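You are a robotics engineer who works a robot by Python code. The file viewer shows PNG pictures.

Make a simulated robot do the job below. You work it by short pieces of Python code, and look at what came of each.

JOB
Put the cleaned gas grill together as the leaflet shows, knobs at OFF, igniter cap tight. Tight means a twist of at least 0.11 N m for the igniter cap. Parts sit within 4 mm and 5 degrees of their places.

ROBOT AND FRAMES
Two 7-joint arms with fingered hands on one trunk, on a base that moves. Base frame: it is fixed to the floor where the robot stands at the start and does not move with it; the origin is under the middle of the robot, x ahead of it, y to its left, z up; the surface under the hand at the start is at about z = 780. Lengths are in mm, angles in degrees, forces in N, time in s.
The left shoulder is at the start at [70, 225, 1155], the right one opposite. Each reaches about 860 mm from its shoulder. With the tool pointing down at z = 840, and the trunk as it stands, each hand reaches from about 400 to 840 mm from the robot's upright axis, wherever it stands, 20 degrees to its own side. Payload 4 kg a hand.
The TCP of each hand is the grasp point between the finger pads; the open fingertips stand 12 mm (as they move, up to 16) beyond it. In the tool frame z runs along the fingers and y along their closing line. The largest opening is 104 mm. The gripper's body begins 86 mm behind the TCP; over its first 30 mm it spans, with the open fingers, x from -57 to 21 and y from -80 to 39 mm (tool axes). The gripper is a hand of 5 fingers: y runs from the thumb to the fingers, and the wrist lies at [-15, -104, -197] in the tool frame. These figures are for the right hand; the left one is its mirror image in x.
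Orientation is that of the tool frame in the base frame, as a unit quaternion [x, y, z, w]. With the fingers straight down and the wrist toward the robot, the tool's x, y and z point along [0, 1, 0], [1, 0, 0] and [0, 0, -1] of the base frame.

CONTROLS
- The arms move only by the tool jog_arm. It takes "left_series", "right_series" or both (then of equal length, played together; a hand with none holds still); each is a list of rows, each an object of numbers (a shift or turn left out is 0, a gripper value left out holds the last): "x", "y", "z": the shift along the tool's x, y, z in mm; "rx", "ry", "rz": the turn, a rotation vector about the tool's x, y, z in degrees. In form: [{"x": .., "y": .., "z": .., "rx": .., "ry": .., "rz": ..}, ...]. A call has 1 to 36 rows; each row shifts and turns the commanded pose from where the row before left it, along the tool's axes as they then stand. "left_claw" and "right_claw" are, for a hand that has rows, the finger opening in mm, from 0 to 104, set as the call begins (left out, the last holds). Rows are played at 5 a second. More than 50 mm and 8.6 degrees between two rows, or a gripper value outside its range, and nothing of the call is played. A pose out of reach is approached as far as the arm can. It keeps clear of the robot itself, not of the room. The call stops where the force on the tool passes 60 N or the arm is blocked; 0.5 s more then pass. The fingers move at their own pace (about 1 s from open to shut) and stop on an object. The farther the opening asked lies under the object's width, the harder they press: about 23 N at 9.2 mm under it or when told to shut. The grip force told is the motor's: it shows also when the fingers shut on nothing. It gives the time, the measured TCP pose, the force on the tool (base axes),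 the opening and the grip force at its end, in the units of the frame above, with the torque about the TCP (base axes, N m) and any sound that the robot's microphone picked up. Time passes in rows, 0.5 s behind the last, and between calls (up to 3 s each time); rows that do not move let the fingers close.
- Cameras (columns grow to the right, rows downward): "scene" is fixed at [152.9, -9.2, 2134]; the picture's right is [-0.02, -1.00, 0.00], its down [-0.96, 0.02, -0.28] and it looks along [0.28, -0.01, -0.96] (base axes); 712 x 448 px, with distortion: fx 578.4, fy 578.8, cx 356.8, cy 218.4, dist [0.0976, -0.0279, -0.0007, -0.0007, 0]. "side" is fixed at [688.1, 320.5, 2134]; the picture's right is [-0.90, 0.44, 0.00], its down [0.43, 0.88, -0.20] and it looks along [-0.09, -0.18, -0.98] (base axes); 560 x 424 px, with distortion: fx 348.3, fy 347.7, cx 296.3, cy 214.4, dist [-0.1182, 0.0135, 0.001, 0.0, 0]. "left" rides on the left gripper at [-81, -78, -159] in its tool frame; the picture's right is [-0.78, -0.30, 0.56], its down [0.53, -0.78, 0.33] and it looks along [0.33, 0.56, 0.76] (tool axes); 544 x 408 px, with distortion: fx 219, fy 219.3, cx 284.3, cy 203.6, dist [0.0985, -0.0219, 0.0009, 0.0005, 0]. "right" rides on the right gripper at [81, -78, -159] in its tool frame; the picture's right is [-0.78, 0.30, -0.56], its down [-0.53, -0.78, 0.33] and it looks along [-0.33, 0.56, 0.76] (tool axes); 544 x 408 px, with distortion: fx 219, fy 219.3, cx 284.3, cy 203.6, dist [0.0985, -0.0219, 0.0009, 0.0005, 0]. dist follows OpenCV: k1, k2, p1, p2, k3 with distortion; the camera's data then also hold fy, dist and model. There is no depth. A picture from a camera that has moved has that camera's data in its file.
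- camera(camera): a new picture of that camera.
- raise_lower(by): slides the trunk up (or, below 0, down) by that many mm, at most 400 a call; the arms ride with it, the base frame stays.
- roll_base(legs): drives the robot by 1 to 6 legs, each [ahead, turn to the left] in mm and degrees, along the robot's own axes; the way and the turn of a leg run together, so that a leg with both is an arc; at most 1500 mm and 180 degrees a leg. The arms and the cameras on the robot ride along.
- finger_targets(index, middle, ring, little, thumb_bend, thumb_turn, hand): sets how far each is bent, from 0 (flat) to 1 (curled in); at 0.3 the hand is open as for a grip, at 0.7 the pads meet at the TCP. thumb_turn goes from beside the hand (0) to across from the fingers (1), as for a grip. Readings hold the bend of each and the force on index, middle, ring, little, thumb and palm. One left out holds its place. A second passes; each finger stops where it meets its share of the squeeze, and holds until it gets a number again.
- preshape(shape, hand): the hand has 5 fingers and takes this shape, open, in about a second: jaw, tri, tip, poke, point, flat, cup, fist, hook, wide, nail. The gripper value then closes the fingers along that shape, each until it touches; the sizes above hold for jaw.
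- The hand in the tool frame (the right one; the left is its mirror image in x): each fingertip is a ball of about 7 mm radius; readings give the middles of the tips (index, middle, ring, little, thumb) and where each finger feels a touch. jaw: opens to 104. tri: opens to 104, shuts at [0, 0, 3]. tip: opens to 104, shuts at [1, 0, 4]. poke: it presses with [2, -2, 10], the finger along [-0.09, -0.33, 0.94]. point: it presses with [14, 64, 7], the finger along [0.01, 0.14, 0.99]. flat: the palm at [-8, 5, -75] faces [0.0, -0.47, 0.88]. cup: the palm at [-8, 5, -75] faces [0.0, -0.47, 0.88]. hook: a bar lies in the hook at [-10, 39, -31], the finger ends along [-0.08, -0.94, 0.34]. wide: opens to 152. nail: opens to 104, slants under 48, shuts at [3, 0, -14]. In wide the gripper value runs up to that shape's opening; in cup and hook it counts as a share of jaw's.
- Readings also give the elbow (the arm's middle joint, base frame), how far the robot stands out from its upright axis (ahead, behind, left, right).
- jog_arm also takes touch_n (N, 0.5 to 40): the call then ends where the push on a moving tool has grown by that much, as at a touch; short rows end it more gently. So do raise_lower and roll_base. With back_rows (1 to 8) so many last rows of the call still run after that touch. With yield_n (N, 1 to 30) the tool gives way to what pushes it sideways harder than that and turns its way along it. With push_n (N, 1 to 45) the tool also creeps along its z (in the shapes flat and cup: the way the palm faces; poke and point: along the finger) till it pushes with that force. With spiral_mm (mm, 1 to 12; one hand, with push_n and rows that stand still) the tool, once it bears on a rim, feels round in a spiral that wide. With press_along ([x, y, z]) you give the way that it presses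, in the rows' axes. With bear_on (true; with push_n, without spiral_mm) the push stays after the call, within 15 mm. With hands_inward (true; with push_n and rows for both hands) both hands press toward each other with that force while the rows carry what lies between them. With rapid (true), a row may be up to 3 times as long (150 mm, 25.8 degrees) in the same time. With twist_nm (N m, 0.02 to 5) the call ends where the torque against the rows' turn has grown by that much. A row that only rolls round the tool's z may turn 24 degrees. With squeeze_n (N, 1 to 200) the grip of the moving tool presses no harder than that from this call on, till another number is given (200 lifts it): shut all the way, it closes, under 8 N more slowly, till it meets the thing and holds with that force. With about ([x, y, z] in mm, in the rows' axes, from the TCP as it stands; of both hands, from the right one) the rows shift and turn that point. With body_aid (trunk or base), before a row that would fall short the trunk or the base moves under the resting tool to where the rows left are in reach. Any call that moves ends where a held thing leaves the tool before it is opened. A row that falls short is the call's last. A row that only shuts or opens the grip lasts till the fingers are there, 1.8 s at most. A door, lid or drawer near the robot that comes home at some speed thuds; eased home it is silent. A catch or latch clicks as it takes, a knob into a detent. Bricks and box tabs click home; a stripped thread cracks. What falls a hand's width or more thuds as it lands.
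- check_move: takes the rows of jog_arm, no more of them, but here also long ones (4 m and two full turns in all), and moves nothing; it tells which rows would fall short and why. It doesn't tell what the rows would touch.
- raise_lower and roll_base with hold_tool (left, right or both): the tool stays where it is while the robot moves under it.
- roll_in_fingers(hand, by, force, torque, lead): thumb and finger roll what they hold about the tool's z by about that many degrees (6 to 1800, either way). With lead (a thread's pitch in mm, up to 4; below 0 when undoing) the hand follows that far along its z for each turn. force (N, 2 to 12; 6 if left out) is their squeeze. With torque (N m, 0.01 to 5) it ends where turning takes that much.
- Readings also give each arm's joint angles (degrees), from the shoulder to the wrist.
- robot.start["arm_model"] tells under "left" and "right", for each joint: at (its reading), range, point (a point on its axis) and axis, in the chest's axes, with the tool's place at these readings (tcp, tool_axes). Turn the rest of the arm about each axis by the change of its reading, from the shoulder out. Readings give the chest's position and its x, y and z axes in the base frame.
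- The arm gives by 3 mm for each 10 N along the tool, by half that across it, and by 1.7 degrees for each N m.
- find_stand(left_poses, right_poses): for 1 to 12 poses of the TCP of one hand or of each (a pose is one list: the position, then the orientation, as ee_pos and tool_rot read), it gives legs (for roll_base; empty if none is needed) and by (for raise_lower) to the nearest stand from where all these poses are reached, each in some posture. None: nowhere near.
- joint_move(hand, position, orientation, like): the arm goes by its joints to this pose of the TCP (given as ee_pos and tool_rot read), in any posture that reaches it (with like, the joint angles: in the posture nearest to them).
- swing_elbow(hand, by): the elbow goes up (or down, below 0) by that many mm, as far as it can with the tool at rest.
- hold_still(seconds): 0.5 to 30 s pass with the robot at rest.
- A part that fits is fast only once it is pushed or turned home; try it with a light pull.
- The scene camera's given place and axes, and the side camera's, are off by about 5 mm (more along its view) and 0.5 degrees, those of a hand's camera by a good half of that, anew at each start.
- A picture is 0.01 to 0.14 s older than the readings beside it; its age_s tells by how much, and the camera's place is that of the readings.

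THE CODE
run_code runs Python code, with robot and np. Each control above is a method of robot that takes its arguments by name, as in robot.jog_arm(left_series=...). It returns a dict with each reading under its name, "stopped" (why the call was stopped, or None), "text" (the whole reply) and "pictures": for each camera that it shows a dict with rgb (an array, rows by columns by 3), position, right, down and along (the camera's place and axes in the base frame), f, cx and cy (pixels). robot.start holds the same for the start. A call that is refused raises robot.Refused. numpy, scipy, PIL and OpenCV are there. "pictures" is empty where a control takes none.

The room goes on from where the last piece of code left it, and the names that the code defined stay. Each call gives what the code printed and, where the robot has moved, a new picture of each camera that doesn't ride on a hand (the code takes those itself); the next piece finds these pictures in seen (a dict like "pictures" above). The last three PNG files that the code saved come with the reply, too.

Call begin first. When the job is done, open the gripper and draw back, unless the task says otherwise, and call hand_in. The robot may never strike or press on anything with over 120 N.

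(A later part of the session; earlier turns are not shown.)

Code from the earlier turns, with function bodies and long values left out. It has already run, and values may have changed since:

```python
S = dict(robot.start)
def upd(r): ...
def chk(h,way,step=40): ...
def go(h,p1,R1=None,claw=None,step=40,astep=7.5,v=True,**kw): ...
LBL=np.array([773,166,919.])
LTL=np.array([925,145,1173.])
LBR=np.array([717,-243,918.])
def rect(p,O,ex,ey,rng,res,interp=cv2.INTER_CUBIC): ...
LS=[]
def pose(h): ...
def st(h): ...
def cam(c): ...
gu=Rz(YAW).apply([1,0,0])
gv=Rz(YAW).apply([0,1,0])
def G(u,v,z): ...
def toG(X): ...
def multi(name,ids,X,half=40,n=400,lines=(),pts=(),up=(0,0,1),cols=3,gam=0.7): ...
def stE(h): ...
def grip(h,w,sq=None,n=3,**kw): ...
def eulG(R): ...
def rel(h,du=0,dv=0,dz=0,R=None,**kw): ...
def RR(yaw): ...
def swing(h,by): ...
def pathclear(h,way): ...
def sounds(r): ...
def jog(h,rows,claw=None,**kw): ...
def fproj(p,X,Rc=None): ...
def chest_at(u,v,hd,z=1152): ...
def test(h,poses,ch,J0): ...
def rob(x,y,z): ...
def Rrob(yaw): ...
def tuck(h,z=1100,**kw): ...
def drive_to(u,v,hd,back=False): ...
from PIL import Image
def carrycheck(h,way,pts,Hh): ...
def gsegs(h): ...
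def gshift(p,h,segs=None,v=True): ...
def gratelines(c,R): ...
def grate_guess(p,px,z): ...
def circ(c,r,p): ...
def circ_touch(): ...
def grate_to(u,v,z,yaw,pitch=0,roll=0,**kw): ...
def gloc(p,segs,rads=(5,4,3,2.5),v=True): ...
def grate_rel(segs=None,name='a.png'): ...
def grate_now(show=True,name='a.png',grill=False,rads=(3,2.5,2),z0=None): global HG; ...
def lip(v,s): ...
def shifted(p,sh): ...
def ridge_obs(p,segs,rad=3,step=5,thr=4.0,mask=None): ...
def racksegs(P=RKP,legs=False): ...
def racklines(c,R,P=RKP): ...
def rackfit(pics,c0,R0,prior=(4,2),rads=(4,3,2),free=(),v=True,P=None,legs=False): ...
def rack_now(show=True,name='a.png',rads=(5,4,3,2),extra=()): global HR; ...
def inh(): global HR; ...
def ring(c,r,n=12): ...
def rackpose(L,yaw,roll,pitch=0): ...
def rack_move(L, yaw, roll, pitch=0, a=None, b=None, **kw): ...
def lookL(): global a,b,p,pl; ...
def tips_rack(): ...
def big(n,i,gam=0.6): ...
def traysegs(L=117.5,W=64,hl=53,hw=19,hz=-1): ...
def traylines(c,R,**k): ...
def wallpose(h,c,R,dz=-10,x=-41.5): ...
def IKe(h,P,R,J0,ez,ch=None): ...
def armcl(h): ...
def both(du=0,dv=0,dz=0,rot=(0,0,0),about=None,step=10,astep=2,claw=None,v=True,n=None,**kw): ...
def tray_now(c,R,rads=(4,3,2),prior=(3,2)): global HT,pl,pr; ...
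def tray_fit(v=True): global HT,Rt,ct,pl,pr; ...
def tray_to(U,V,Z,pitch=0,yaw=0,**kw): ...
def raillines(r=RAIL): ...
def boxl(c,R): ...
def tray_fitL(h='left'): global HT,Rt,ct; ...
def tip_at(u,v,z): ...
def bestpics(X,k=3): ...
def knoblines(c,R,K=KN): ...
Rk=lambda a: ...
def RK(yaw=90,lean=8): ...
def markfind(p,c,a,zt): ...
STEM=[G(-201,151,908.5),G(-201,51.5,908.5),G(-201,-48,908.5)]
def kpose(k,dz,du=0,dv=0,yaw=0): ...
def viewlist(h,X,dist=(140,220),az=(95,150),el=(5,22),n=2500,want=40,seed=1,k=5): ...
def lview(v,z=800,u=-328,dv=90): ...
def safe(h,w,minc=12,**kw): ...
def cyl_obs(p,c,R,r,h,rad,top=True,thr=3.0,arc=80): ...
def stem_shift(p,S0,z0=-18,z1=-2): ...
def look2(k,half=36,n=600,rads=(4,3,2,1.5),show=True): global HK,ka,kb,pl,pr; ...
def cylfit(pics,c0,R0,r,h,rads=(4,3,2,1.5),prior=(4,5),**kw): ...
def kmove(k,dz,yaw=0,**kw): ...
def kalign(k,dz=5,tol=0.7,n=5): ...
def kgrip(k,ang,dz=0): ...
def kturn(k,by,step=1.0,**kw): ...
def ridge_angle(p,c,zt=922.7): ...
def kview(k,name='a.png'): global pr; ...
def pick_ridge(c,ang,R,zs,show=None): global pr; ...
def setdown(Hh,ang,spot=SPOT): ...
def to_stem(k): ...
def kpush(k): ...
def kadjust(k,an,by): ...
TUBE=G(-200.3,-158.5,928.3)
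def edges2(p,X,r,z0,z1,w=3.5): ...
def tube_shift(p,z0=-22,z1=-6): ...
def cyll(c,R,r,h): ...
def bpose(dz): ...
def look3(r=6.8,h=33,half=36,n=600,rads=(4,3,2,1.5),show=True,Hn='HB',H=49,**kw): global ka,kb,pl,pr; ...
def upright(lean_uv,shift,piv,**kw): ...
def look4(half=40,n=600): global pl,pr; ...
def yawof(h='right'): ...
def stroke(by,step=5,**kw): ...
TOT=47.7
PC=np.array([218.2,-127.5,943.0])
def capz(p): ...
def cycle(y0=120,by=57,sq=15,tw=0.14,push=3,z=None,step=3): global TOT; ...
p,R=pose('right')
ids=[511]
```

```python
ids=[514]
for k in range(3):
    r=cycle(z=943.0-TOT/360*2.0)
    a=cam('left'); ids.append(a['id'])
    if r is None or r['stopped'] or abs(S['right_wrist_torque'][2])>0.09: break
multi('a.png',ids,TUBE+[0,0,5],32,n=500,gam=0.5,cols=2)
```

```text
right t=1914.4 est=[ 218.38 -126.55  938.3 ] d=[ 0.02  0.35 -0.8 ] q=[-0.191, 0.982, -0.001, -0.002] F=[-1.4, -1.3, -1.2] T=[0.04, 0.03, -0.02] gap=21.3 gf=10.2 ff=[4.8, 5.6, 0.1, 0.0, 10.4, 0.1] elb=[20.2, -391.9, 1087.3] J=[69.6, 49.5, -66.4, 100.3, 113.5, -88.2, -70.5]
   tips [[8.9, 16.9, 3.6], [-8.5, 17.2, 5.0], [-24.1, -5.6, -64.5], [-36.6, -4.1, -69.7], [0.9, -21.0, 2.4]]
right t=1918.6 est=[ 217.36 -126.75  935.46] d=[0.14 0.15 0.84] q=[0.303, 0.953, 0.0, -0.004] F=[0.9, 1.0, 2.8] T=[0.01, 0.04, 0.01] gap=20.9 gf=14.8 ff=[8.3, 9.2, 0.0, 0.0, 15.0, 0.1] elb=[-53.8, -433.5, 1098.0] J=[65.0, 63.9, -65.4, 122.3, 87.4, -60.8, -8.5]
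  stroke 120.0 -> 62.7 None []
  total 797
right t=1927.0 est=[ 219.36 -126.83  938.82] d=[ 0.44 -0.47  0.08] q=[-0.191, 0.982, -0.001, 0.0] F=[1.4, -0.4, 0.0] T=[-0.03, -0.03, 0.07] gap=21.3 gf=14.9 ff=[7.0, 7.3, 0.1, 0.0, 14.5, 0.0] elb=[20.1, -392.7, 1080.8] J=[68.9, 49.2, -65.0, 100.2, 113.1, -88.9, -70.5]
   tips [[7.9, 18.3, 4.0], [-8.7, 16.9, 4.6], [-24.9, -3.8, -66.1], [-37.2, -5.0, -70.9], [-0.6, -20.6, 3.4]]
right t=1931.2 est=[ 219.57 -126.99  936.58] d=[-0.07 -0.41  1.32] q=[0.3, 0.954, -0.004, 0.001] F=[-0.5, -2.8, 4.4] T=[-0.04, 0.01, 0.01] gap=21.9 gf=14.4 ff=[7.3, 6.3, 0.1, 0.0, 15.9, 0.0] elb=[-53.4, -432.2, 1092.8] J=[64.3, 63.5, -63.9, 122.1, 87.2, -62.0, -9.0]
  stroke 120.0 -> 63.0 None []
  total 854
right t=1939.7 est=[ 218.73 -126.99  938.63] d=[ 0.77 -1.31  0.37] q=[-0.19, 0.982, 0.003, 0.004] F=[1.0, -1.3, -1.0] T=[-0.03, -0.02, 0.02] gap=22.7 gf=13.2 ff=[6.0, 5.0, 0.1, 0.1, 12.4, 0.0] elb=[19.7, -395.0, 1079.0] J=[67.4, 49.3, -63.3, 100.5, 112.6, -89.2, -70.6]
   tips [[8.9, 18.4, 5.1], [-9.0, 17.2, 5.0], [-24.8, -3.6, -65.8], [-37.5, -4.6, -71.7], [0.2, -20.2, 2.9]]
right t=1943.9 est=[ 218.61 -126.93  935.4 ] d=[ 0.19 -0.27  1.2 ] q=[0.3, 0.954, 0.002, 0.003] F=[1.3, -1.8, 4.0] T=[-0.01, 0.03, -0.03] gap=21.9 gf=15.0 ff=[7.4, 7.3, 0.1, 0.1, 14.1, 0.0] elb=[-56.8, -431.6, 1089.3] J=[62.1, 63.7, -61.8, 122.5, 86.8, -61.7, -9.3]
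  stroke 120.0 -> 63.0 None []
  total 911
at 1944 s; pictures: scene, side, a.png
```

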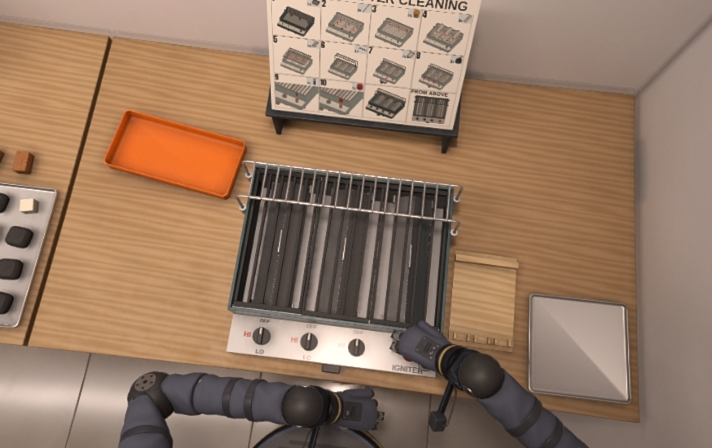

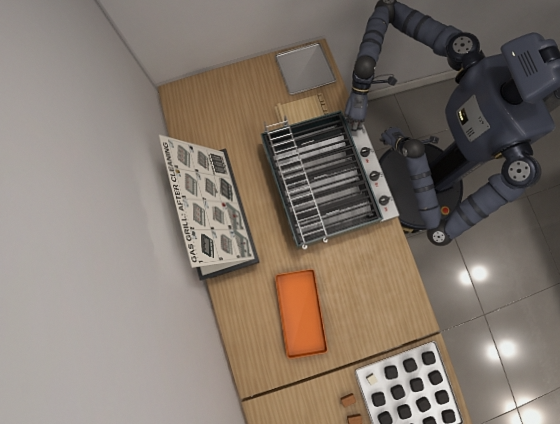

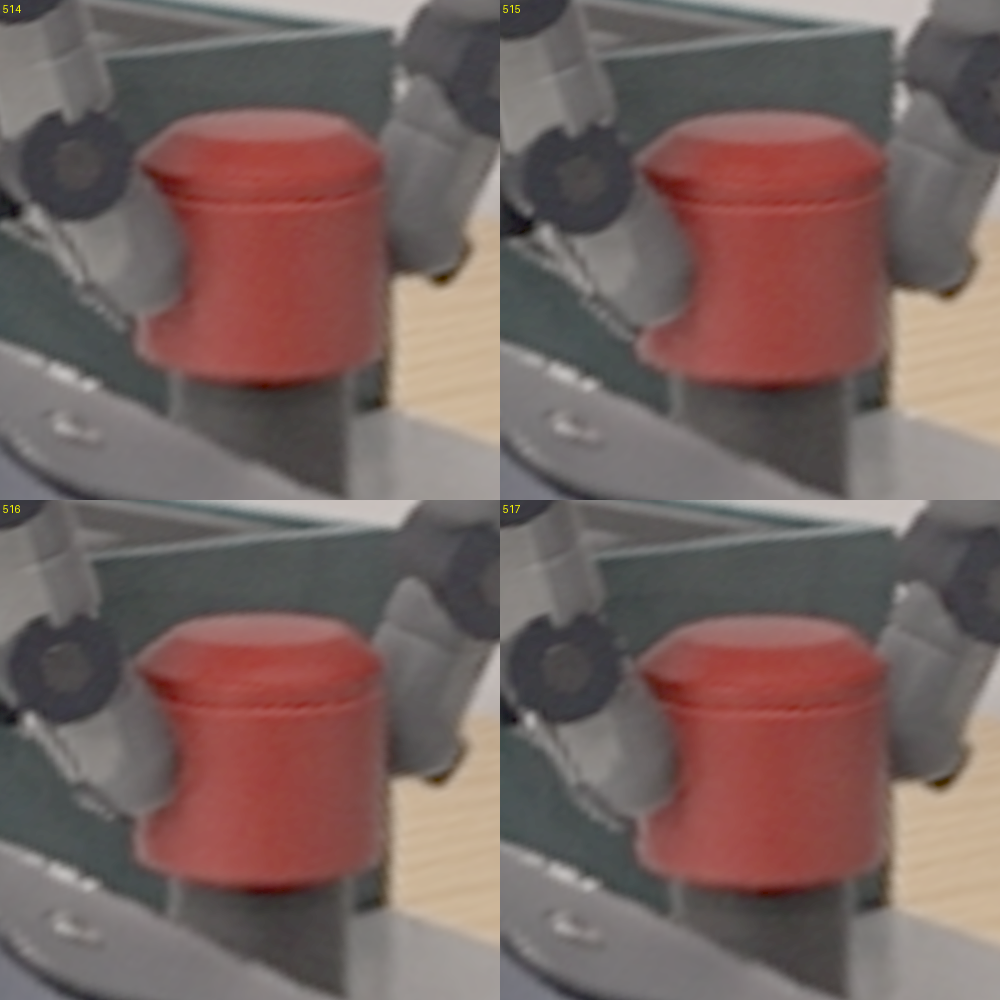

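```python
ids=[517]
for k in range(3):
    r=cycle(z=943.0-TOT/360*2.0,by=54)
    a=cam('left'); ids.append(a['id'])
    if r is None or r['stopped'] or abs(S['right_wrist_torque'][2])>0.09: break
multi('a.png',ids,TUBE+[0,0,5],32,n=500,gam=0.5,cols=2)
```

```text
right t=1951.1 est=[ 217.9  -127.92  938.27] d=[-0.3   0.02 -0.07] q=[-0.193, 0.981, 0.003, -0.002] F=[-1.0, 1.2, -0.1] T=[0.01, -0.01, 0.02] gap=24.0 gf=10.3 ff=[4.1, 6.5, 0.1, 0.0, 9.7, 0.0] elb=[20.9, -391.6, 1073.3] J=[66.5, 48.8, -62.0, 100.1, 112.2, -90.4, -70.3]
   tips [[8.3, 17.7, 4.2], [-8.5, 18.4, 3.8], [-24.7, -6.7, -65.0], [-36.7, -6.4, -70.0], [-0.3, -19.9, 3.0]]
right t=1955.1 est=[ 217.61 -126.55  935.59] d=[-0.01  0.25  0.81] q=[0.276, 0.961, 0.003, -0.002] F=[-0.1, 1.7, 2.7] T=[0.04, -0.01, 0.03] gap=23.3 gf=15.5 ff=[5.9, 9.5, 0.1, 0.1, 14.3, 0.1] elb=[-52.4, -431.2, 1084.1] J=[60.8, 63.1, -60.2, 121.2, 89.3, -63.1, -13.6]
  stroke 120.1 -> 65.9 None []
  total 965
right t=1963.8 est=[ 217.61 -129.1   937.91] d=[-0.71 -1.   -0.01] q=[-0.193, 0.981, -0.001, -0.001] F=[-1.2, 0.7, -0.5] T=[0.0, 0.0, 0.01] gap=24.3 gf=11.2 ff=[4.3, 5.4, 0.0, 0.0, 9.2, 0.0] elb=[20.4, -388.0, 1069.0] J=[64.8, 48.3, -59.6, 100.4, 110.8, -91.8, -69.6]
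   tips [[9.2, 18.3, 3.9], [-9.2, 18.9, 4.2], [-25.0, -5.2, -64.6], [-36.7, -6.6, -71.1], [-0.1, -18.8, 3.0]]
right t=1967.8 est=[ 216.75 -127.55  935.89] d=[-0.25  0.15  0.51] q=[0.272, 0.962, 0.0, -0.001] F=[-1.7, 1.0, 1.7] T=[0.0, -0.03, 0.03] gap=24.3 gf=15.1 ff=[7.4, 7.7, 0.0, 0.0, 12.8, 0.0] elb=[-50.8, -429.5, 1079.8] J=[58.5, 62.3, -57.3, 121.2, 88.6, -64.8, -14.0]
  stroke 120.1 -> 66.4 None []
  total 1019
right t=1975.3 est=[ 218.83 -127.95  937.61] d=[-0.53 -0.55 -0.11] q=[-0.188, 0.982, 0.0, -0.002] F=[-0.6, 2.0, 0.0] T=[0.02, 0.04, 0.01] gap=23.1 gf=14.6 ff=[6.8, 6.9, 0.0, 0.0, 12.9, 0.0] elb=[20.8, -386.4, 1063.2] J=[63.2, 47.6, -57.4, 100.1, 109.8, -92.7, -69.0]
   tips [[8.9, 19.1, 4.3], [-9.6, 18.0, 3.2], [-24.7, -4.6, -65.2], [-36.7, -4.7, -71.6], [-0.4, -20.3, 3.0]]
right t=1979.3 est=[ 218.02 -128.03  935.37] d=[-0.32  0.03  0.63] q=[0.276, 0.961, 0.0, 0.002] F=[-2.1, 0.2, 2.1] T=[0.04, -0.03, 0.11] gap=22.4 gf=14.4 ff=[7.1, 6.6, 0.1, 0.0, 14.8, 0.0] elb=[-52.1, -427.1, 1073.3] J=[56.4, 61.6, -54.7, 121.1, 87.5, -66.0, -13.6]
  stroke 119.8 -> 65.9 None []
  total 1073
at 1979 s; pictures: scene, side, a.png
```

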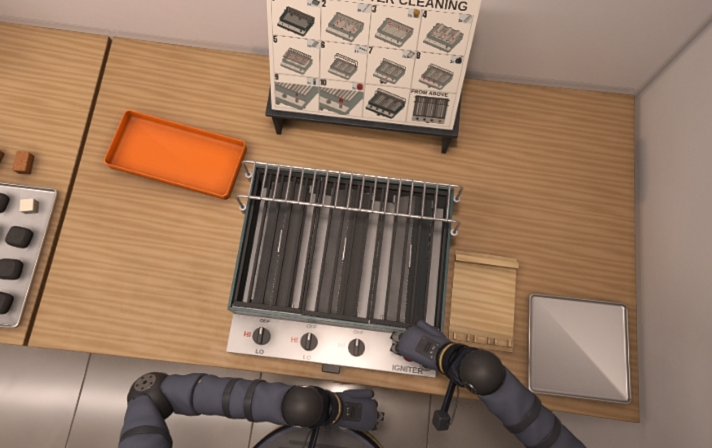

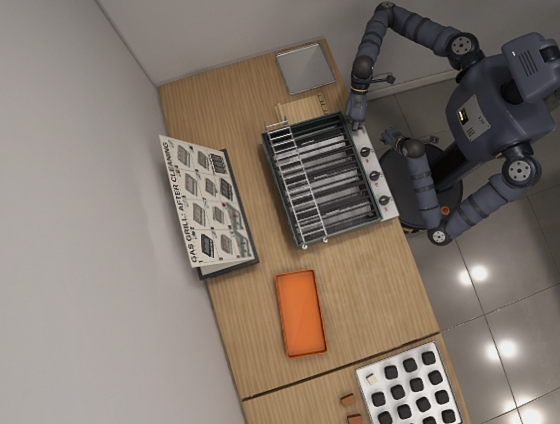

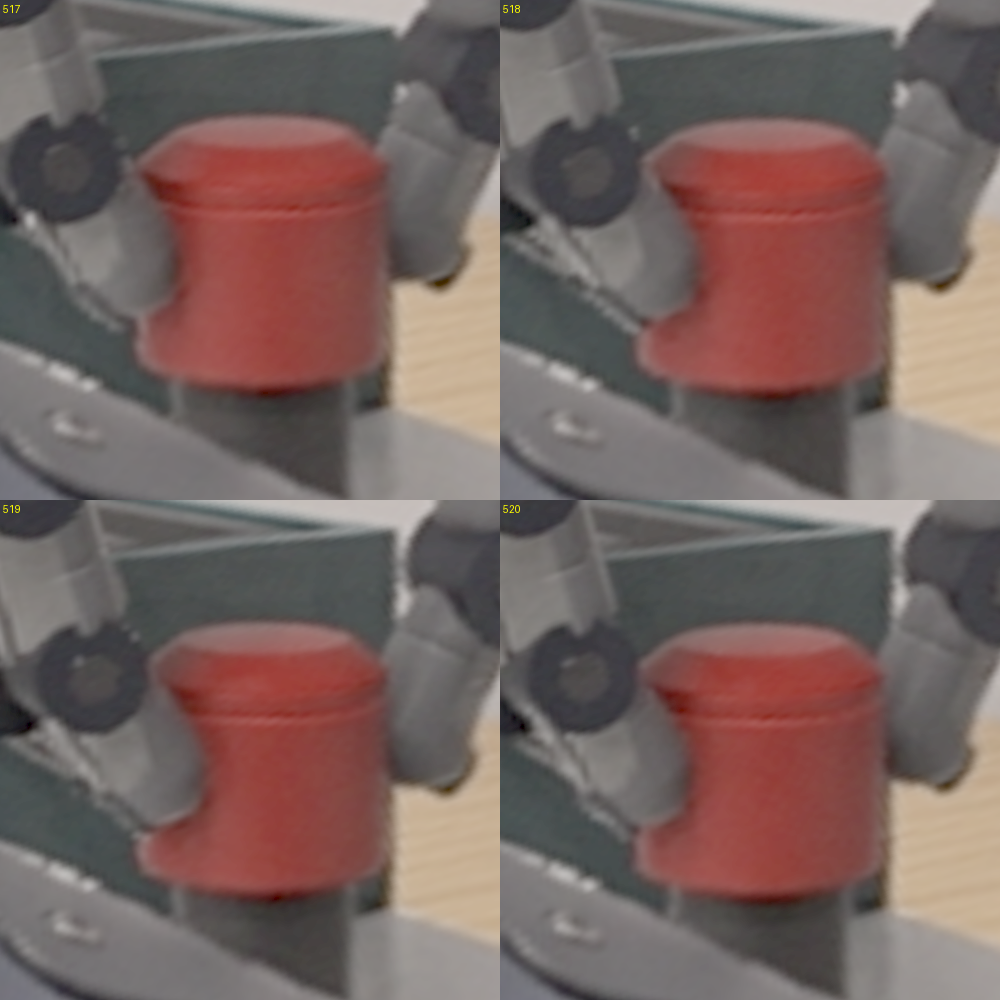

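```python
def tq(n=6):
    T=[]
    for i in range(n):
        r=upd(robot.hold_still(seconds=0.5)); T.append(S['right_wrist_torque'])
    T=np.array(T); print('Tz',T[:,2],'mean',T.mean(0).round(3),'F',S['right_ft_force'],S.get('right_mean force')); return T[:,2].mean()
tq(8)
print(r['text'][:1500])
```

```text
Tz [0.03 0.1  0.06 0.06 0.07 0.04 0.02 0.04] mean [ 0.03 -0.01  0.05] F [-1.7, 0.5, 3.2] [-2.19, 0.56, 2.63]
t: 1979.3
left_ee_pos: [97.0, -18.8, 838.3]
left_tool_rot: [0.998, -0.067, 0.003, 0.0]
left_ft_force: [-0.2, 0.4, 0.3]
left_wrist_torque: [0.02, 0.0, 0.0]
left_finger_gap: 19.7
left_grip_force: 0.1
left_shape: tri
left_bend: [0.63, 0.62, 0.95, 0.96, 0.63, 1.0]
left_finger forces: [0.1, 0.0, 0.0, 0.0, 0.0, 0.0]
left_fingertips: [[-8.0, 17.5, 4.6], [7.8, 17.3, 4.8], [25.5, -6.6, -54.7], [36.5, -8.2, -61.8], [0.2, -18.0, 2.6]]
left_joint angles: [45.8, 19.5, -72.9, 121.8, 53.1, -72.8, -0.2]
left_elbow: [148.7, 373.5, 941.3]
right_ee_pos: [217.7, -128.0, 936.0]
right_tool_rot: [0.276, 0.961, 0.0, 0.002]
right_ft_force: [-2.1, 0.2, 2.1]
right_wrist_torque: [0.04, -0.03, 0.11]
right_finger_gap: 22.4
right_grip_force: 14.4
right_shape: tri
right_bend: [0.61, 0.61, 1.0, 1.0, 0.6, 1.0]
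right_finger forces: [7.1, 6.6, 0.1, 0.0, 14.8, 0.0]
right_fingertips: [[8.9, 19.1, 4.3], [-9.6, 18.0, 3.2], [-24.5, -3.9, -64.9], [-36.7, -4.7, -71.6], [-0.4, -20.3, 3.0]]
right_touch: [[7.6, 13.2, 4.6], [-7.0, 13.5, 4.0], -, -, [0.4, -14.8, 3.4]]
right_joint angles: [56.4, 61.6, -54.7, 121.1, 87.5, -66.0, -13.6]
right_elbow: [-52.1, -427.1, 1073.3]
right joints allow a turn about the tool's z of: [150.0, -180.0]
trunk travel left (down, up): [-653.0, 287.0]
robot x, y, heading: [-199.7, 107.1, -8.4]
stands out: [510.0, 270.0, 384.0, 584.0]
chest position: [-196.9, 107.0, 1158.1]
chest axes: [[0.9896, -0.1436, 0.0007], [0.1436, 0.9896, 0.0002], [-0.0008, -0.0001, 1.0]]
at 1983 s; pictures: scene, side
```

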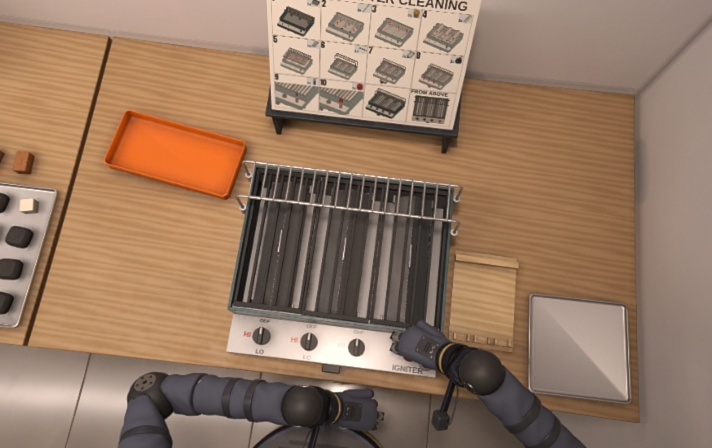

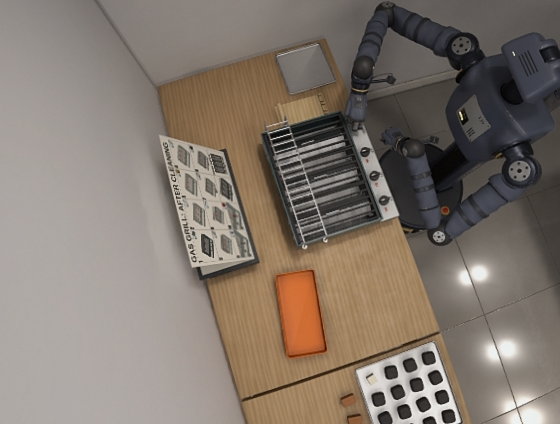

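```python
p,R=pose('right'); go('right',p+[0,0,0.8],R,v=False); jog('right',[{'z':0}]*3,claw=41)
swing('right',35)
go('right',np.r_[PC[:2],937.0],RR(112),astep=8,v=False,touch_n=4)
t0=tq(8)
grip('right',0,sq=20,n=8)
t1=tq(5)
def tqq(n=5):
    T=[]
    for i in range(n): upd(robot.hold_still(seconds=0.5)); T.append(S['right_wrist_torque'][2])
    return float(np.mean(T))
for k in range(10):
    r=jog('right',[{'rz':2}]*2,twist_nm=0.15); s=sounds(r); tz=S['right_wrist_torque'][2]; m=tqq(4)
    print(k,round(yawof(),1),'Tz',tz,round(m,3),r['stopped'],s,S['right_finger forces'],S['right_ft_force'])
    if m>0.15 or r['stopped'] or s: break
```

```text
right t=1987.5 est=[ 218.02 -128.03  936.17] d=[-0.22  0.13 -0.17] q=[0.276, 0.961, -0.001, 0.001] F=[-0.3, 0.2, 0.1] T=[0.0, -0.02, -0.01] gap=41.1 gf=0.0 ff=[0.0, 0.0, 0.1, 0.0, 0.1, 0.1] elb=[-51.0, -433.7, 1104.1] J=[66.9, 64.3, -67.8, 121.1, 90.2, -59.9, -13.5]
   elbow G [-424.99 -499.91 1104.1 ] out [510.0, 270.0, 384.0, 588.0]
Tz [ 0.01  0.    0.   -0.03  0.04  0.01 -0.01  0.01] mean [-0.   -0.01  0.  ] F [-0.4, 0.4, 0.2] [-0.04, 0.12, -0.12]
right t=1997.3 est=[ 219.38 -127.64  937.59] d=[0.42 0.64 0.61] q=[-0.119, 0.993, 0.0, -0.001] F=[-0.2, 2.2, -0.2] T=[0.03, -0.01, 0.07] gap=21.2 gf=19.7 ff=[10.9, 7.3, 0.0, 0.0, 15.2, 0.1] elb=[5.7, -405.9, 1091.2] J=[70.2, 52.6, -67.4, 102.8, 113.3, -82.8, -64.4]
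   tips [[8.5, 18.9, 4.4], [-9.3, 18.0, 4.4], [-24.9, -4.7, -65.8], [-36.5, -5.9, -70.9], [-0.5, -19.0, 3.0]]
Tz [-0.01 -0.01  0.01  0.03  0.03] mean [0.04 0.02 0.01] F [-0.9, 1.8, -0.2] [-0.04, 2.57, 0.02]
0 107.7 Tz 0.08 0.07 None [] [12.9, 8.7, 0.0, 0.1, 18.8, 0.1] [0.2, -0.2, 1.0]
1 103.7 Tz 0.07 0.073 None [] [13.7, 8.9, 0.0, 0.0, 18.3, 0.0] [2.1, 3.6, -0.7]
2 99.7 Tz 0.09 0.085 None [] [12.6, 9.5, 0.0, 0.0, 19.5, 0.0] [1.9, 1.0, 2.5]
3 95.7 Tz 0.11 0.09 None [] [12.7, 8.8, 0.0, 0.0, 19.6, 0.0] [2.2, -0.6, 3.0]
4 91.7 Tz 0.13 0.11 None [] [12.6, 8.9, 0.0, 0.1, 19.8, 0.1] [0.1, -1.3, 2.9]
5 87.7 Tz 0.08 0.11 None [] [12.8, 9.7, 0.0, 0.1, 20.1, 0.0] [1.7, -1.0, 2.2]
6 83.7 Tz 0.14 0.143 None [] [12.8, 7.4, 0.1, 0.0, 19.9, 0.0] [2.4, -0.3, 0.9]
7 79.7 Tz 0.13 0.085 None [] [12.5, 9.7, 0.0, 0.0, 20.8, 0.1] [2.9, -1.8, 2.4]
8 75.7 Tz 0.13 0.138 None [] [13.3, 8.0, 0.1, 0.0, 20.8, 0.1] [1.9, -1.4, 2.9]
9 71.7 Tz 0.16 0.158 None [] [13.5, 8.4, 0.0, 0.0, 20.2, 0.0] [2.4, -1.0, 1.6]
at 2027 s; pictures: scene, side
```

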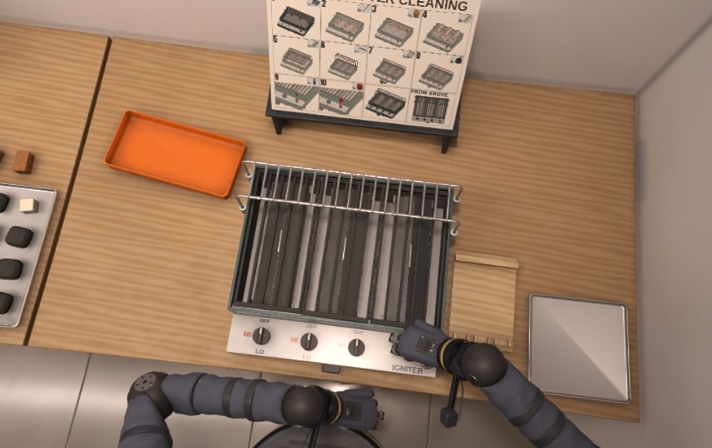

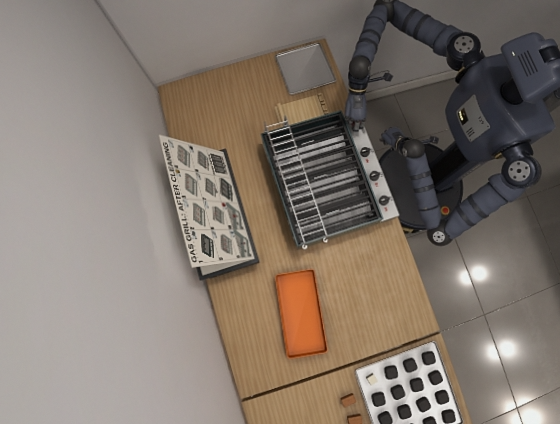

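```python
print('now',tqq(10))
r=jog('right',[{'rz':1.5}]*4,twist_nm=0.12); print(r['stopped'],sounds(r),yawof())
print('after',tqq(12)); st('right')
look4()
```

```text
now 0.149
None [] 65.73158809604645
after 0.25666666666666665
right t=2039.4 est=[ 219.38 -127.64  937.59] d=[-0.38  0.04  0.21] q=[0.271, 0.963, -0.001, -0.002] F=[-0.8, -0.6, 0.1] T=[0.0, 0.04, 0.28] gap=20.6 gf=20.5 ff=[13.9, 7.3, 0.1, 0.1, 19.1, 0.0] elb=[-52.5, -430.9, 1108.2] J=[67.7, 64.0, -68.1, 120.7, 91.1, -60.4, -14.1]
at 2039 s; pictures: scene, side, a.png
```

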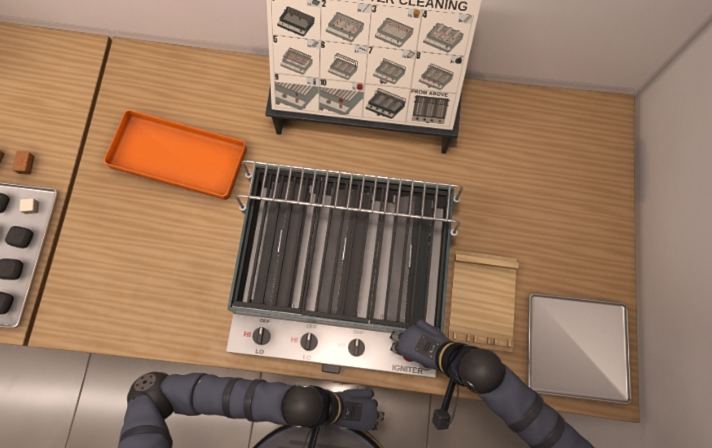

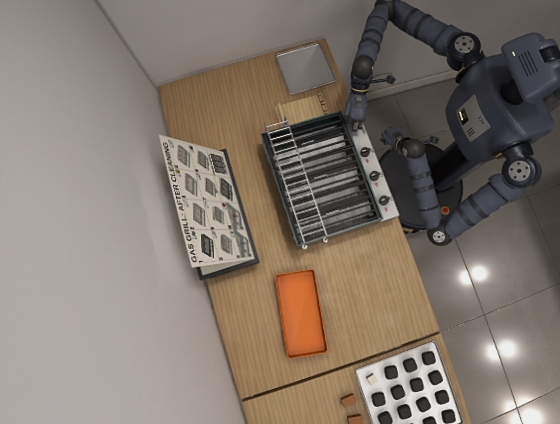

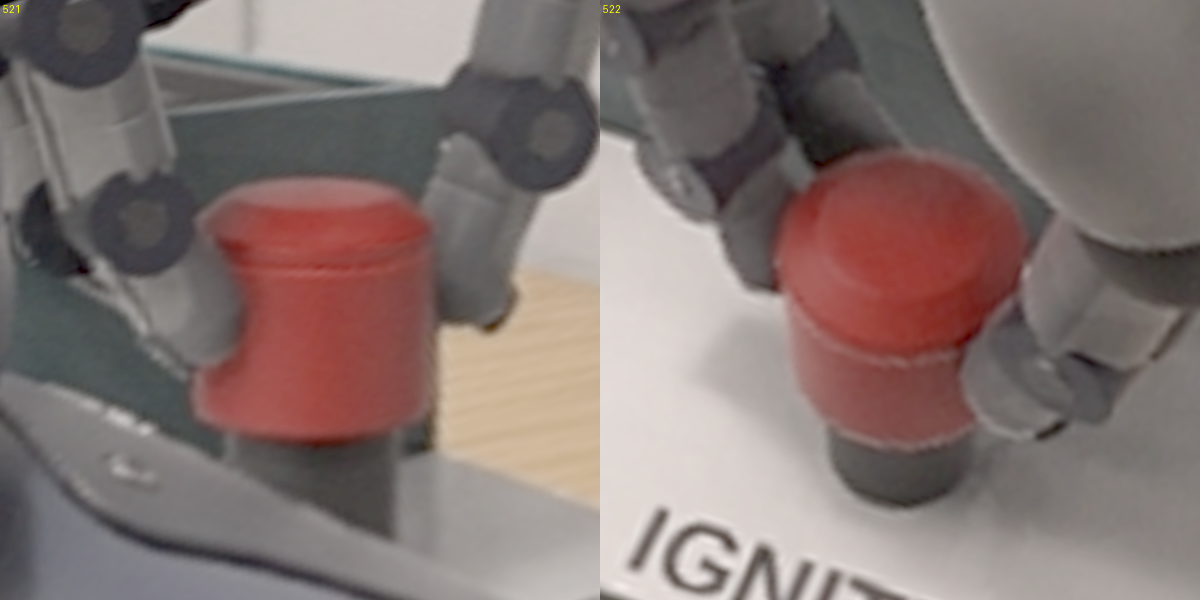

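```python
r=grip('right',40,n=4); print(sounds(r))
rel('right',dz=20,step=8,v=False)
go('right',G(-205,-160,1000),RR(75),step=15)
look4()
```

```text
right t=2041.7 est=[ 219.39 -127.76  937.55] d=[ 0.01 -0.14 -0.05] q=[0.276, 0.961, 0.0, -0.001] F=[0.1, -0.1, 0.0] T=[0.03, -0.04, 0.06] gap=40.6 gf=0.0 ff=[0.1, 0.0, 0.0, 0.0, 0.0, 0.1] elb=[-52.5, -430.9, 1108.2] J=[67.7, 64.1, -68.2, 120.9, 90.7, -60.3, -13.4]
   tips [[9.6, 26.9, 4.0], [-9.0, 26.8, 4.1], [-25.1, -7.5, -56.0], [-36.5, -7.7, -62.2], [0.1, -28.4, 2.9]]
[]
right t=2045.4 est=[ 213.65 -127.43  999.72] d=[-0.25 -0.07 -0.52] q=[0.199, 0.98, -0.001, 0.0] F=[0.0, -0.4, -0.1] T=[-0.01, -0.01, 0.03] gap=40.6 gf=0.0 ff=[0.1, 0.0, 0.0, 0.1, 0.0, 0.1] elb=[-38.6, -429.9, 1121.5] J=[75.8, 62.7, -65.2, 118.2, 103.4, -69.3, -21.9]
at 2045 s; pictures: scene, side, a.png
```

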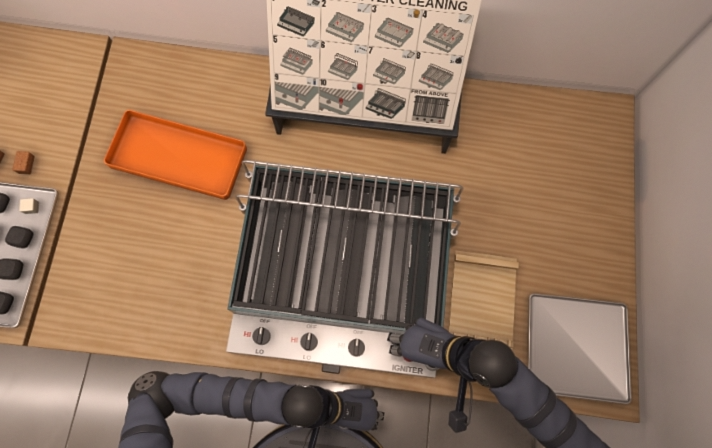

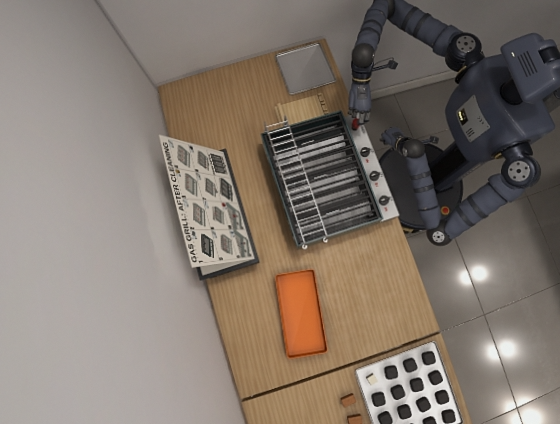

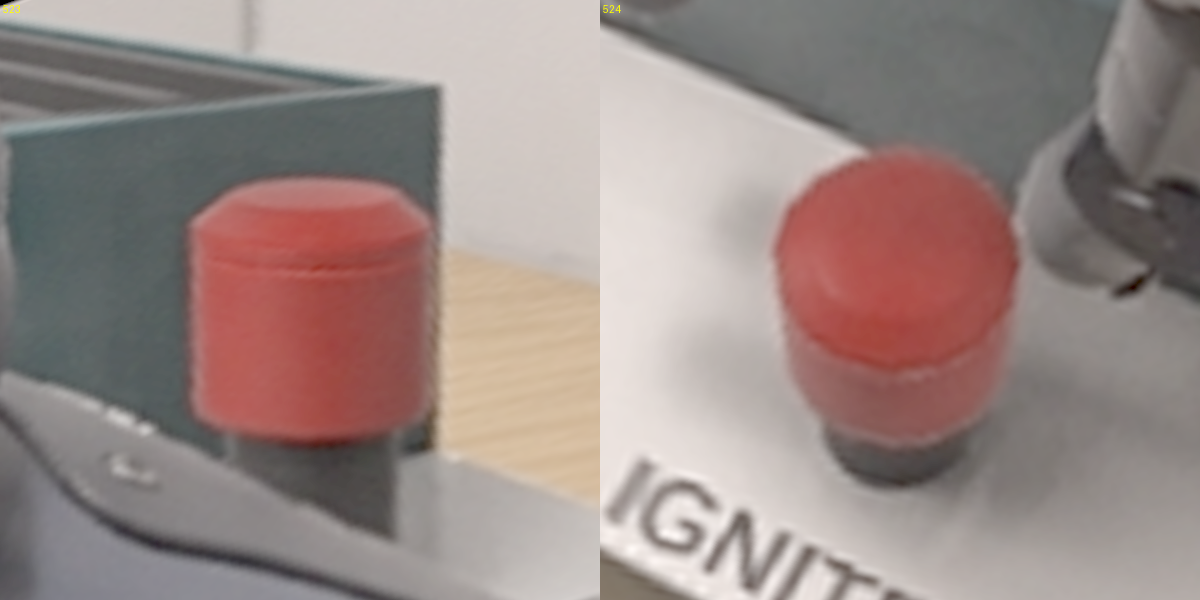

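```python
ok=safe('left',[(G(-340,60,850),RR(-90)),(G(-345,215,860),RR(-90))])
if ok: ok=safe('left',[(G(-345,300,900),RR(-80)),(G(-340,340,1020),RR(-60))])
stE('left')
```

```text
left t=2049.0 est=[127.11 264.26 860.8 ] d=[0.29 1.04 0.9 ] q=[0.998, -0.067, 0.002, 0.0] F=[0.0, -0.1, -0.1] T=[0.0, -0.03, 0.0] gap=19.7 gf=0.0 ff=[0.0, 0.0, 0.0, 0.0, 0.0, 0.0] elb=[-1.0, 630.9, 1105.1] J=[36.3, 80.7, -56.3, 137.2, 95.0, -53.1, -43.9]
left t=2052.0 est=[ 148.12  386.03 1019.77] d=[-0.72 -0.33 -0.17] q=[0.981, 0.194, 0.002, 0.001] F=[0.5, 0.3, 0.1] T=[-0.02, -0.01, -0.01] gap=19.7 gf=0.1 ff=[0.0, 0.0, 0.0, 0.0, 0.0, 0.0] elb=[-152.2, 627.3, 1267.0] J=[48.0, 119.5, -47.1, 135.5, 134.6, -52.0, -49.4]
   elbow G [-671.61  536.98 1267.  ] out [506.0, 270.0, 594.0, 585.0]
at 2052 s; pictures: scene, side
```

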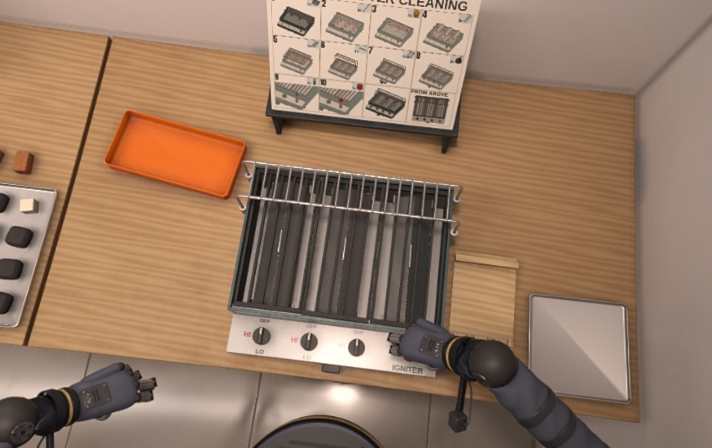

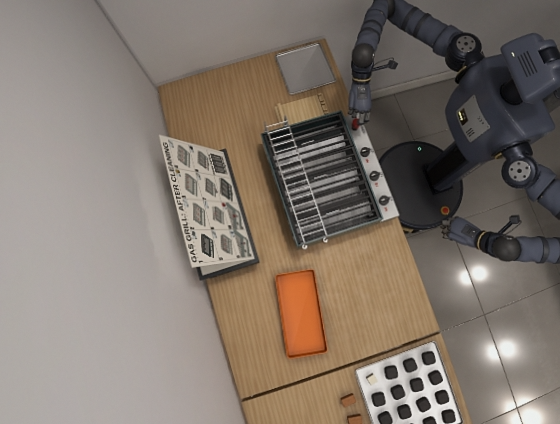

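```python
print([toG(s).round(1) for s in STEM])
ims=[]
for k in (2,1,0):
    tgt=STEM[k]+gu*11+gv*43+[0,0,67]
    t=chk('right',[(tgt,RR(60))]); c=pathclear('right',[(tgt,RR(60))]); print(k,t[:25],round(c),toG(tgt).round())
    if not t.startswith('every') or c<10: break
    kview(k,'t.png'); ims.append(Image.open('t.png').convert('RGB').resize((450,450)))
out=Image.new('RGB',(450*len(ims),450))
for i,im in enumerate(ims[::-1]): out.paste(im,(450*i,0))
out.save('a.png')
```

```text
[array([-201. ,  151. ,  908.5]), array([-201. ,   51.5,  908.5]), array([-201. ,  -48. ,  908.5])]
2 every row is in reach
rig 28 [-190.   -5.  976.]
mark [-199.3  -47.7  922.7] 1.2 ridge angle 0.6
1 every row is in reach
rig 28 [-190.   94.  976.]
mark [-199.1   50.8  922.7] -1.5 ridge angle -0.8
0 every row is in reach
rig 28 [-190.  194.  976.]
mark [-198.7  151.7  922.7] 0.6 ridge angle 0.1
at 2060 s; pictures: scene, side, t.png, a.png
```

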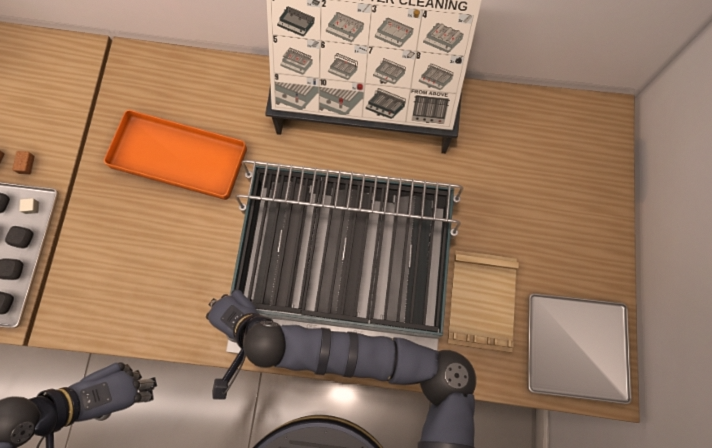

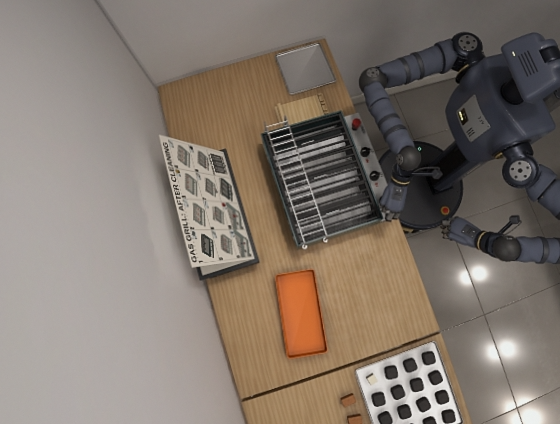

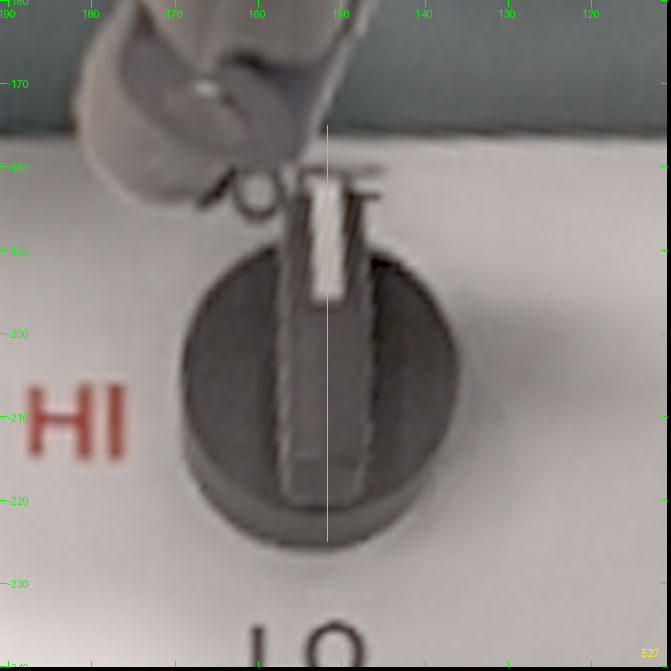

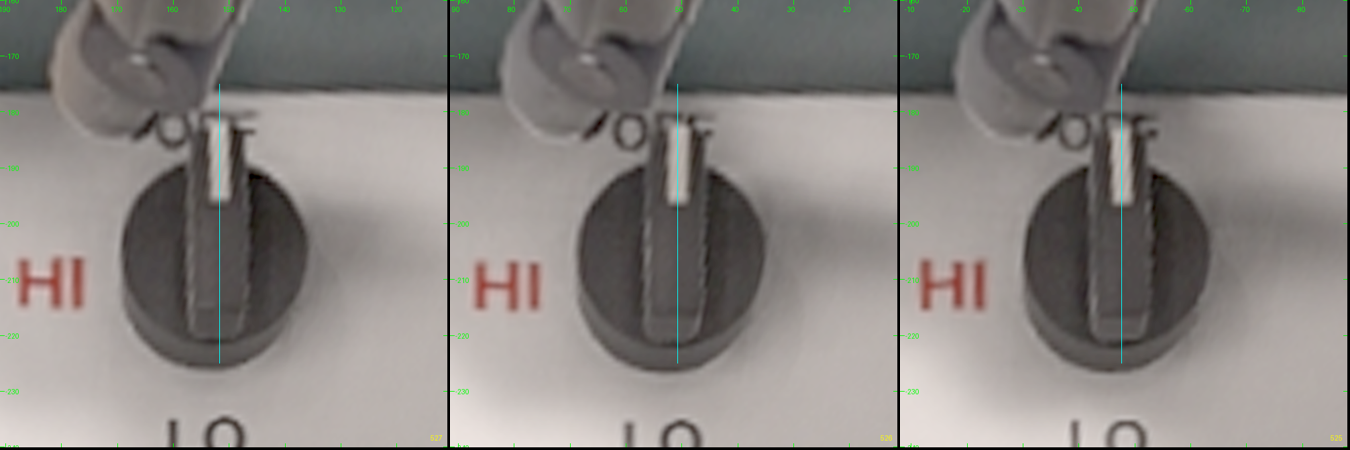

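```python
safe('right',[(G(-190,150,1050),RR(60)),(G(-150,40,1100),RR(55))])
a=cam('right'); big('b.png',a['id'],0.7)
safe('right',[(G(-160,-120,1100),RR(50))])
b=cam('right'); big('c.png',b['id'],0.7)
# leaflet, last two panels, from the early close pictures
ex=(np.array(LBR)-LBL); ey=(np.array(LTL)-LBL); exn=ex/np.linalg.norm(ex); eyn=ey/np.linalg.norm(ey)
print(len(LS),[np.round(p['position']) for p in LS])
ims=[]
for p in LS:
    try:
        im=rect(p,np.array(LBL),exn,eyn,(100,415,0,110),0.25); ims.append(im)
    except Exception as e: print(e)
Image.fromarray(np.vstack(ims[-2:]).astype(np.uint8)).save('a.png')
```

```text
right t=2063.1 est=[ 295.47   61.54 1098.74] d=[-0.37 -1.54 -1.24] q=[0.364, 0.931, -0.001, 0.001] F=[0.1, -0.7, -0.2] T=[0.01, 0.0, 0.03] gap=40.5 gf=0.0 ff=[0.0, 0.1, 0.0, 0.0, 0.0, 0.1] elb=[128.6, -287.3, 1169.4] J=[90.0, 24.2, -65.5, 103.1, 81.1, -79.9, 22.6]
right t=2066.0 est=[ 264.72  -93.3  1099.36] d=[ 0.88  0.7  -0.66] q=[0.403, 0.915, -0.001, 0.0] F=[-0.1, -1.0, 0.1] T=[0.03, 0.02, -0.01] gap=40.5 gf=0.2 ff=[0.0, 0.1, 0.1, 0.0, 0.0, 0.0] elb=[33.2, -395.9, 1150.5] J=[85.0, 49.1, -58.0, 113.4, 89.7, -81.2, 13.3]
9 [array([ 679.,    5., 1172.]), array([ 666.,  -92., 1176.]), array([ 649., -192., 1169.]), array([ 608., -187., 1102.]), array([ 618.,  -83., 1105.]), array([ 636.,    8., 1101.]), array([ 612.,   98., 1042.]), array([ 583.,  -76., 1043.]), array([ 573., -173., 1046.])]
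at 2066 s; pictures: scene, side, b.png, c.png, a.png
```

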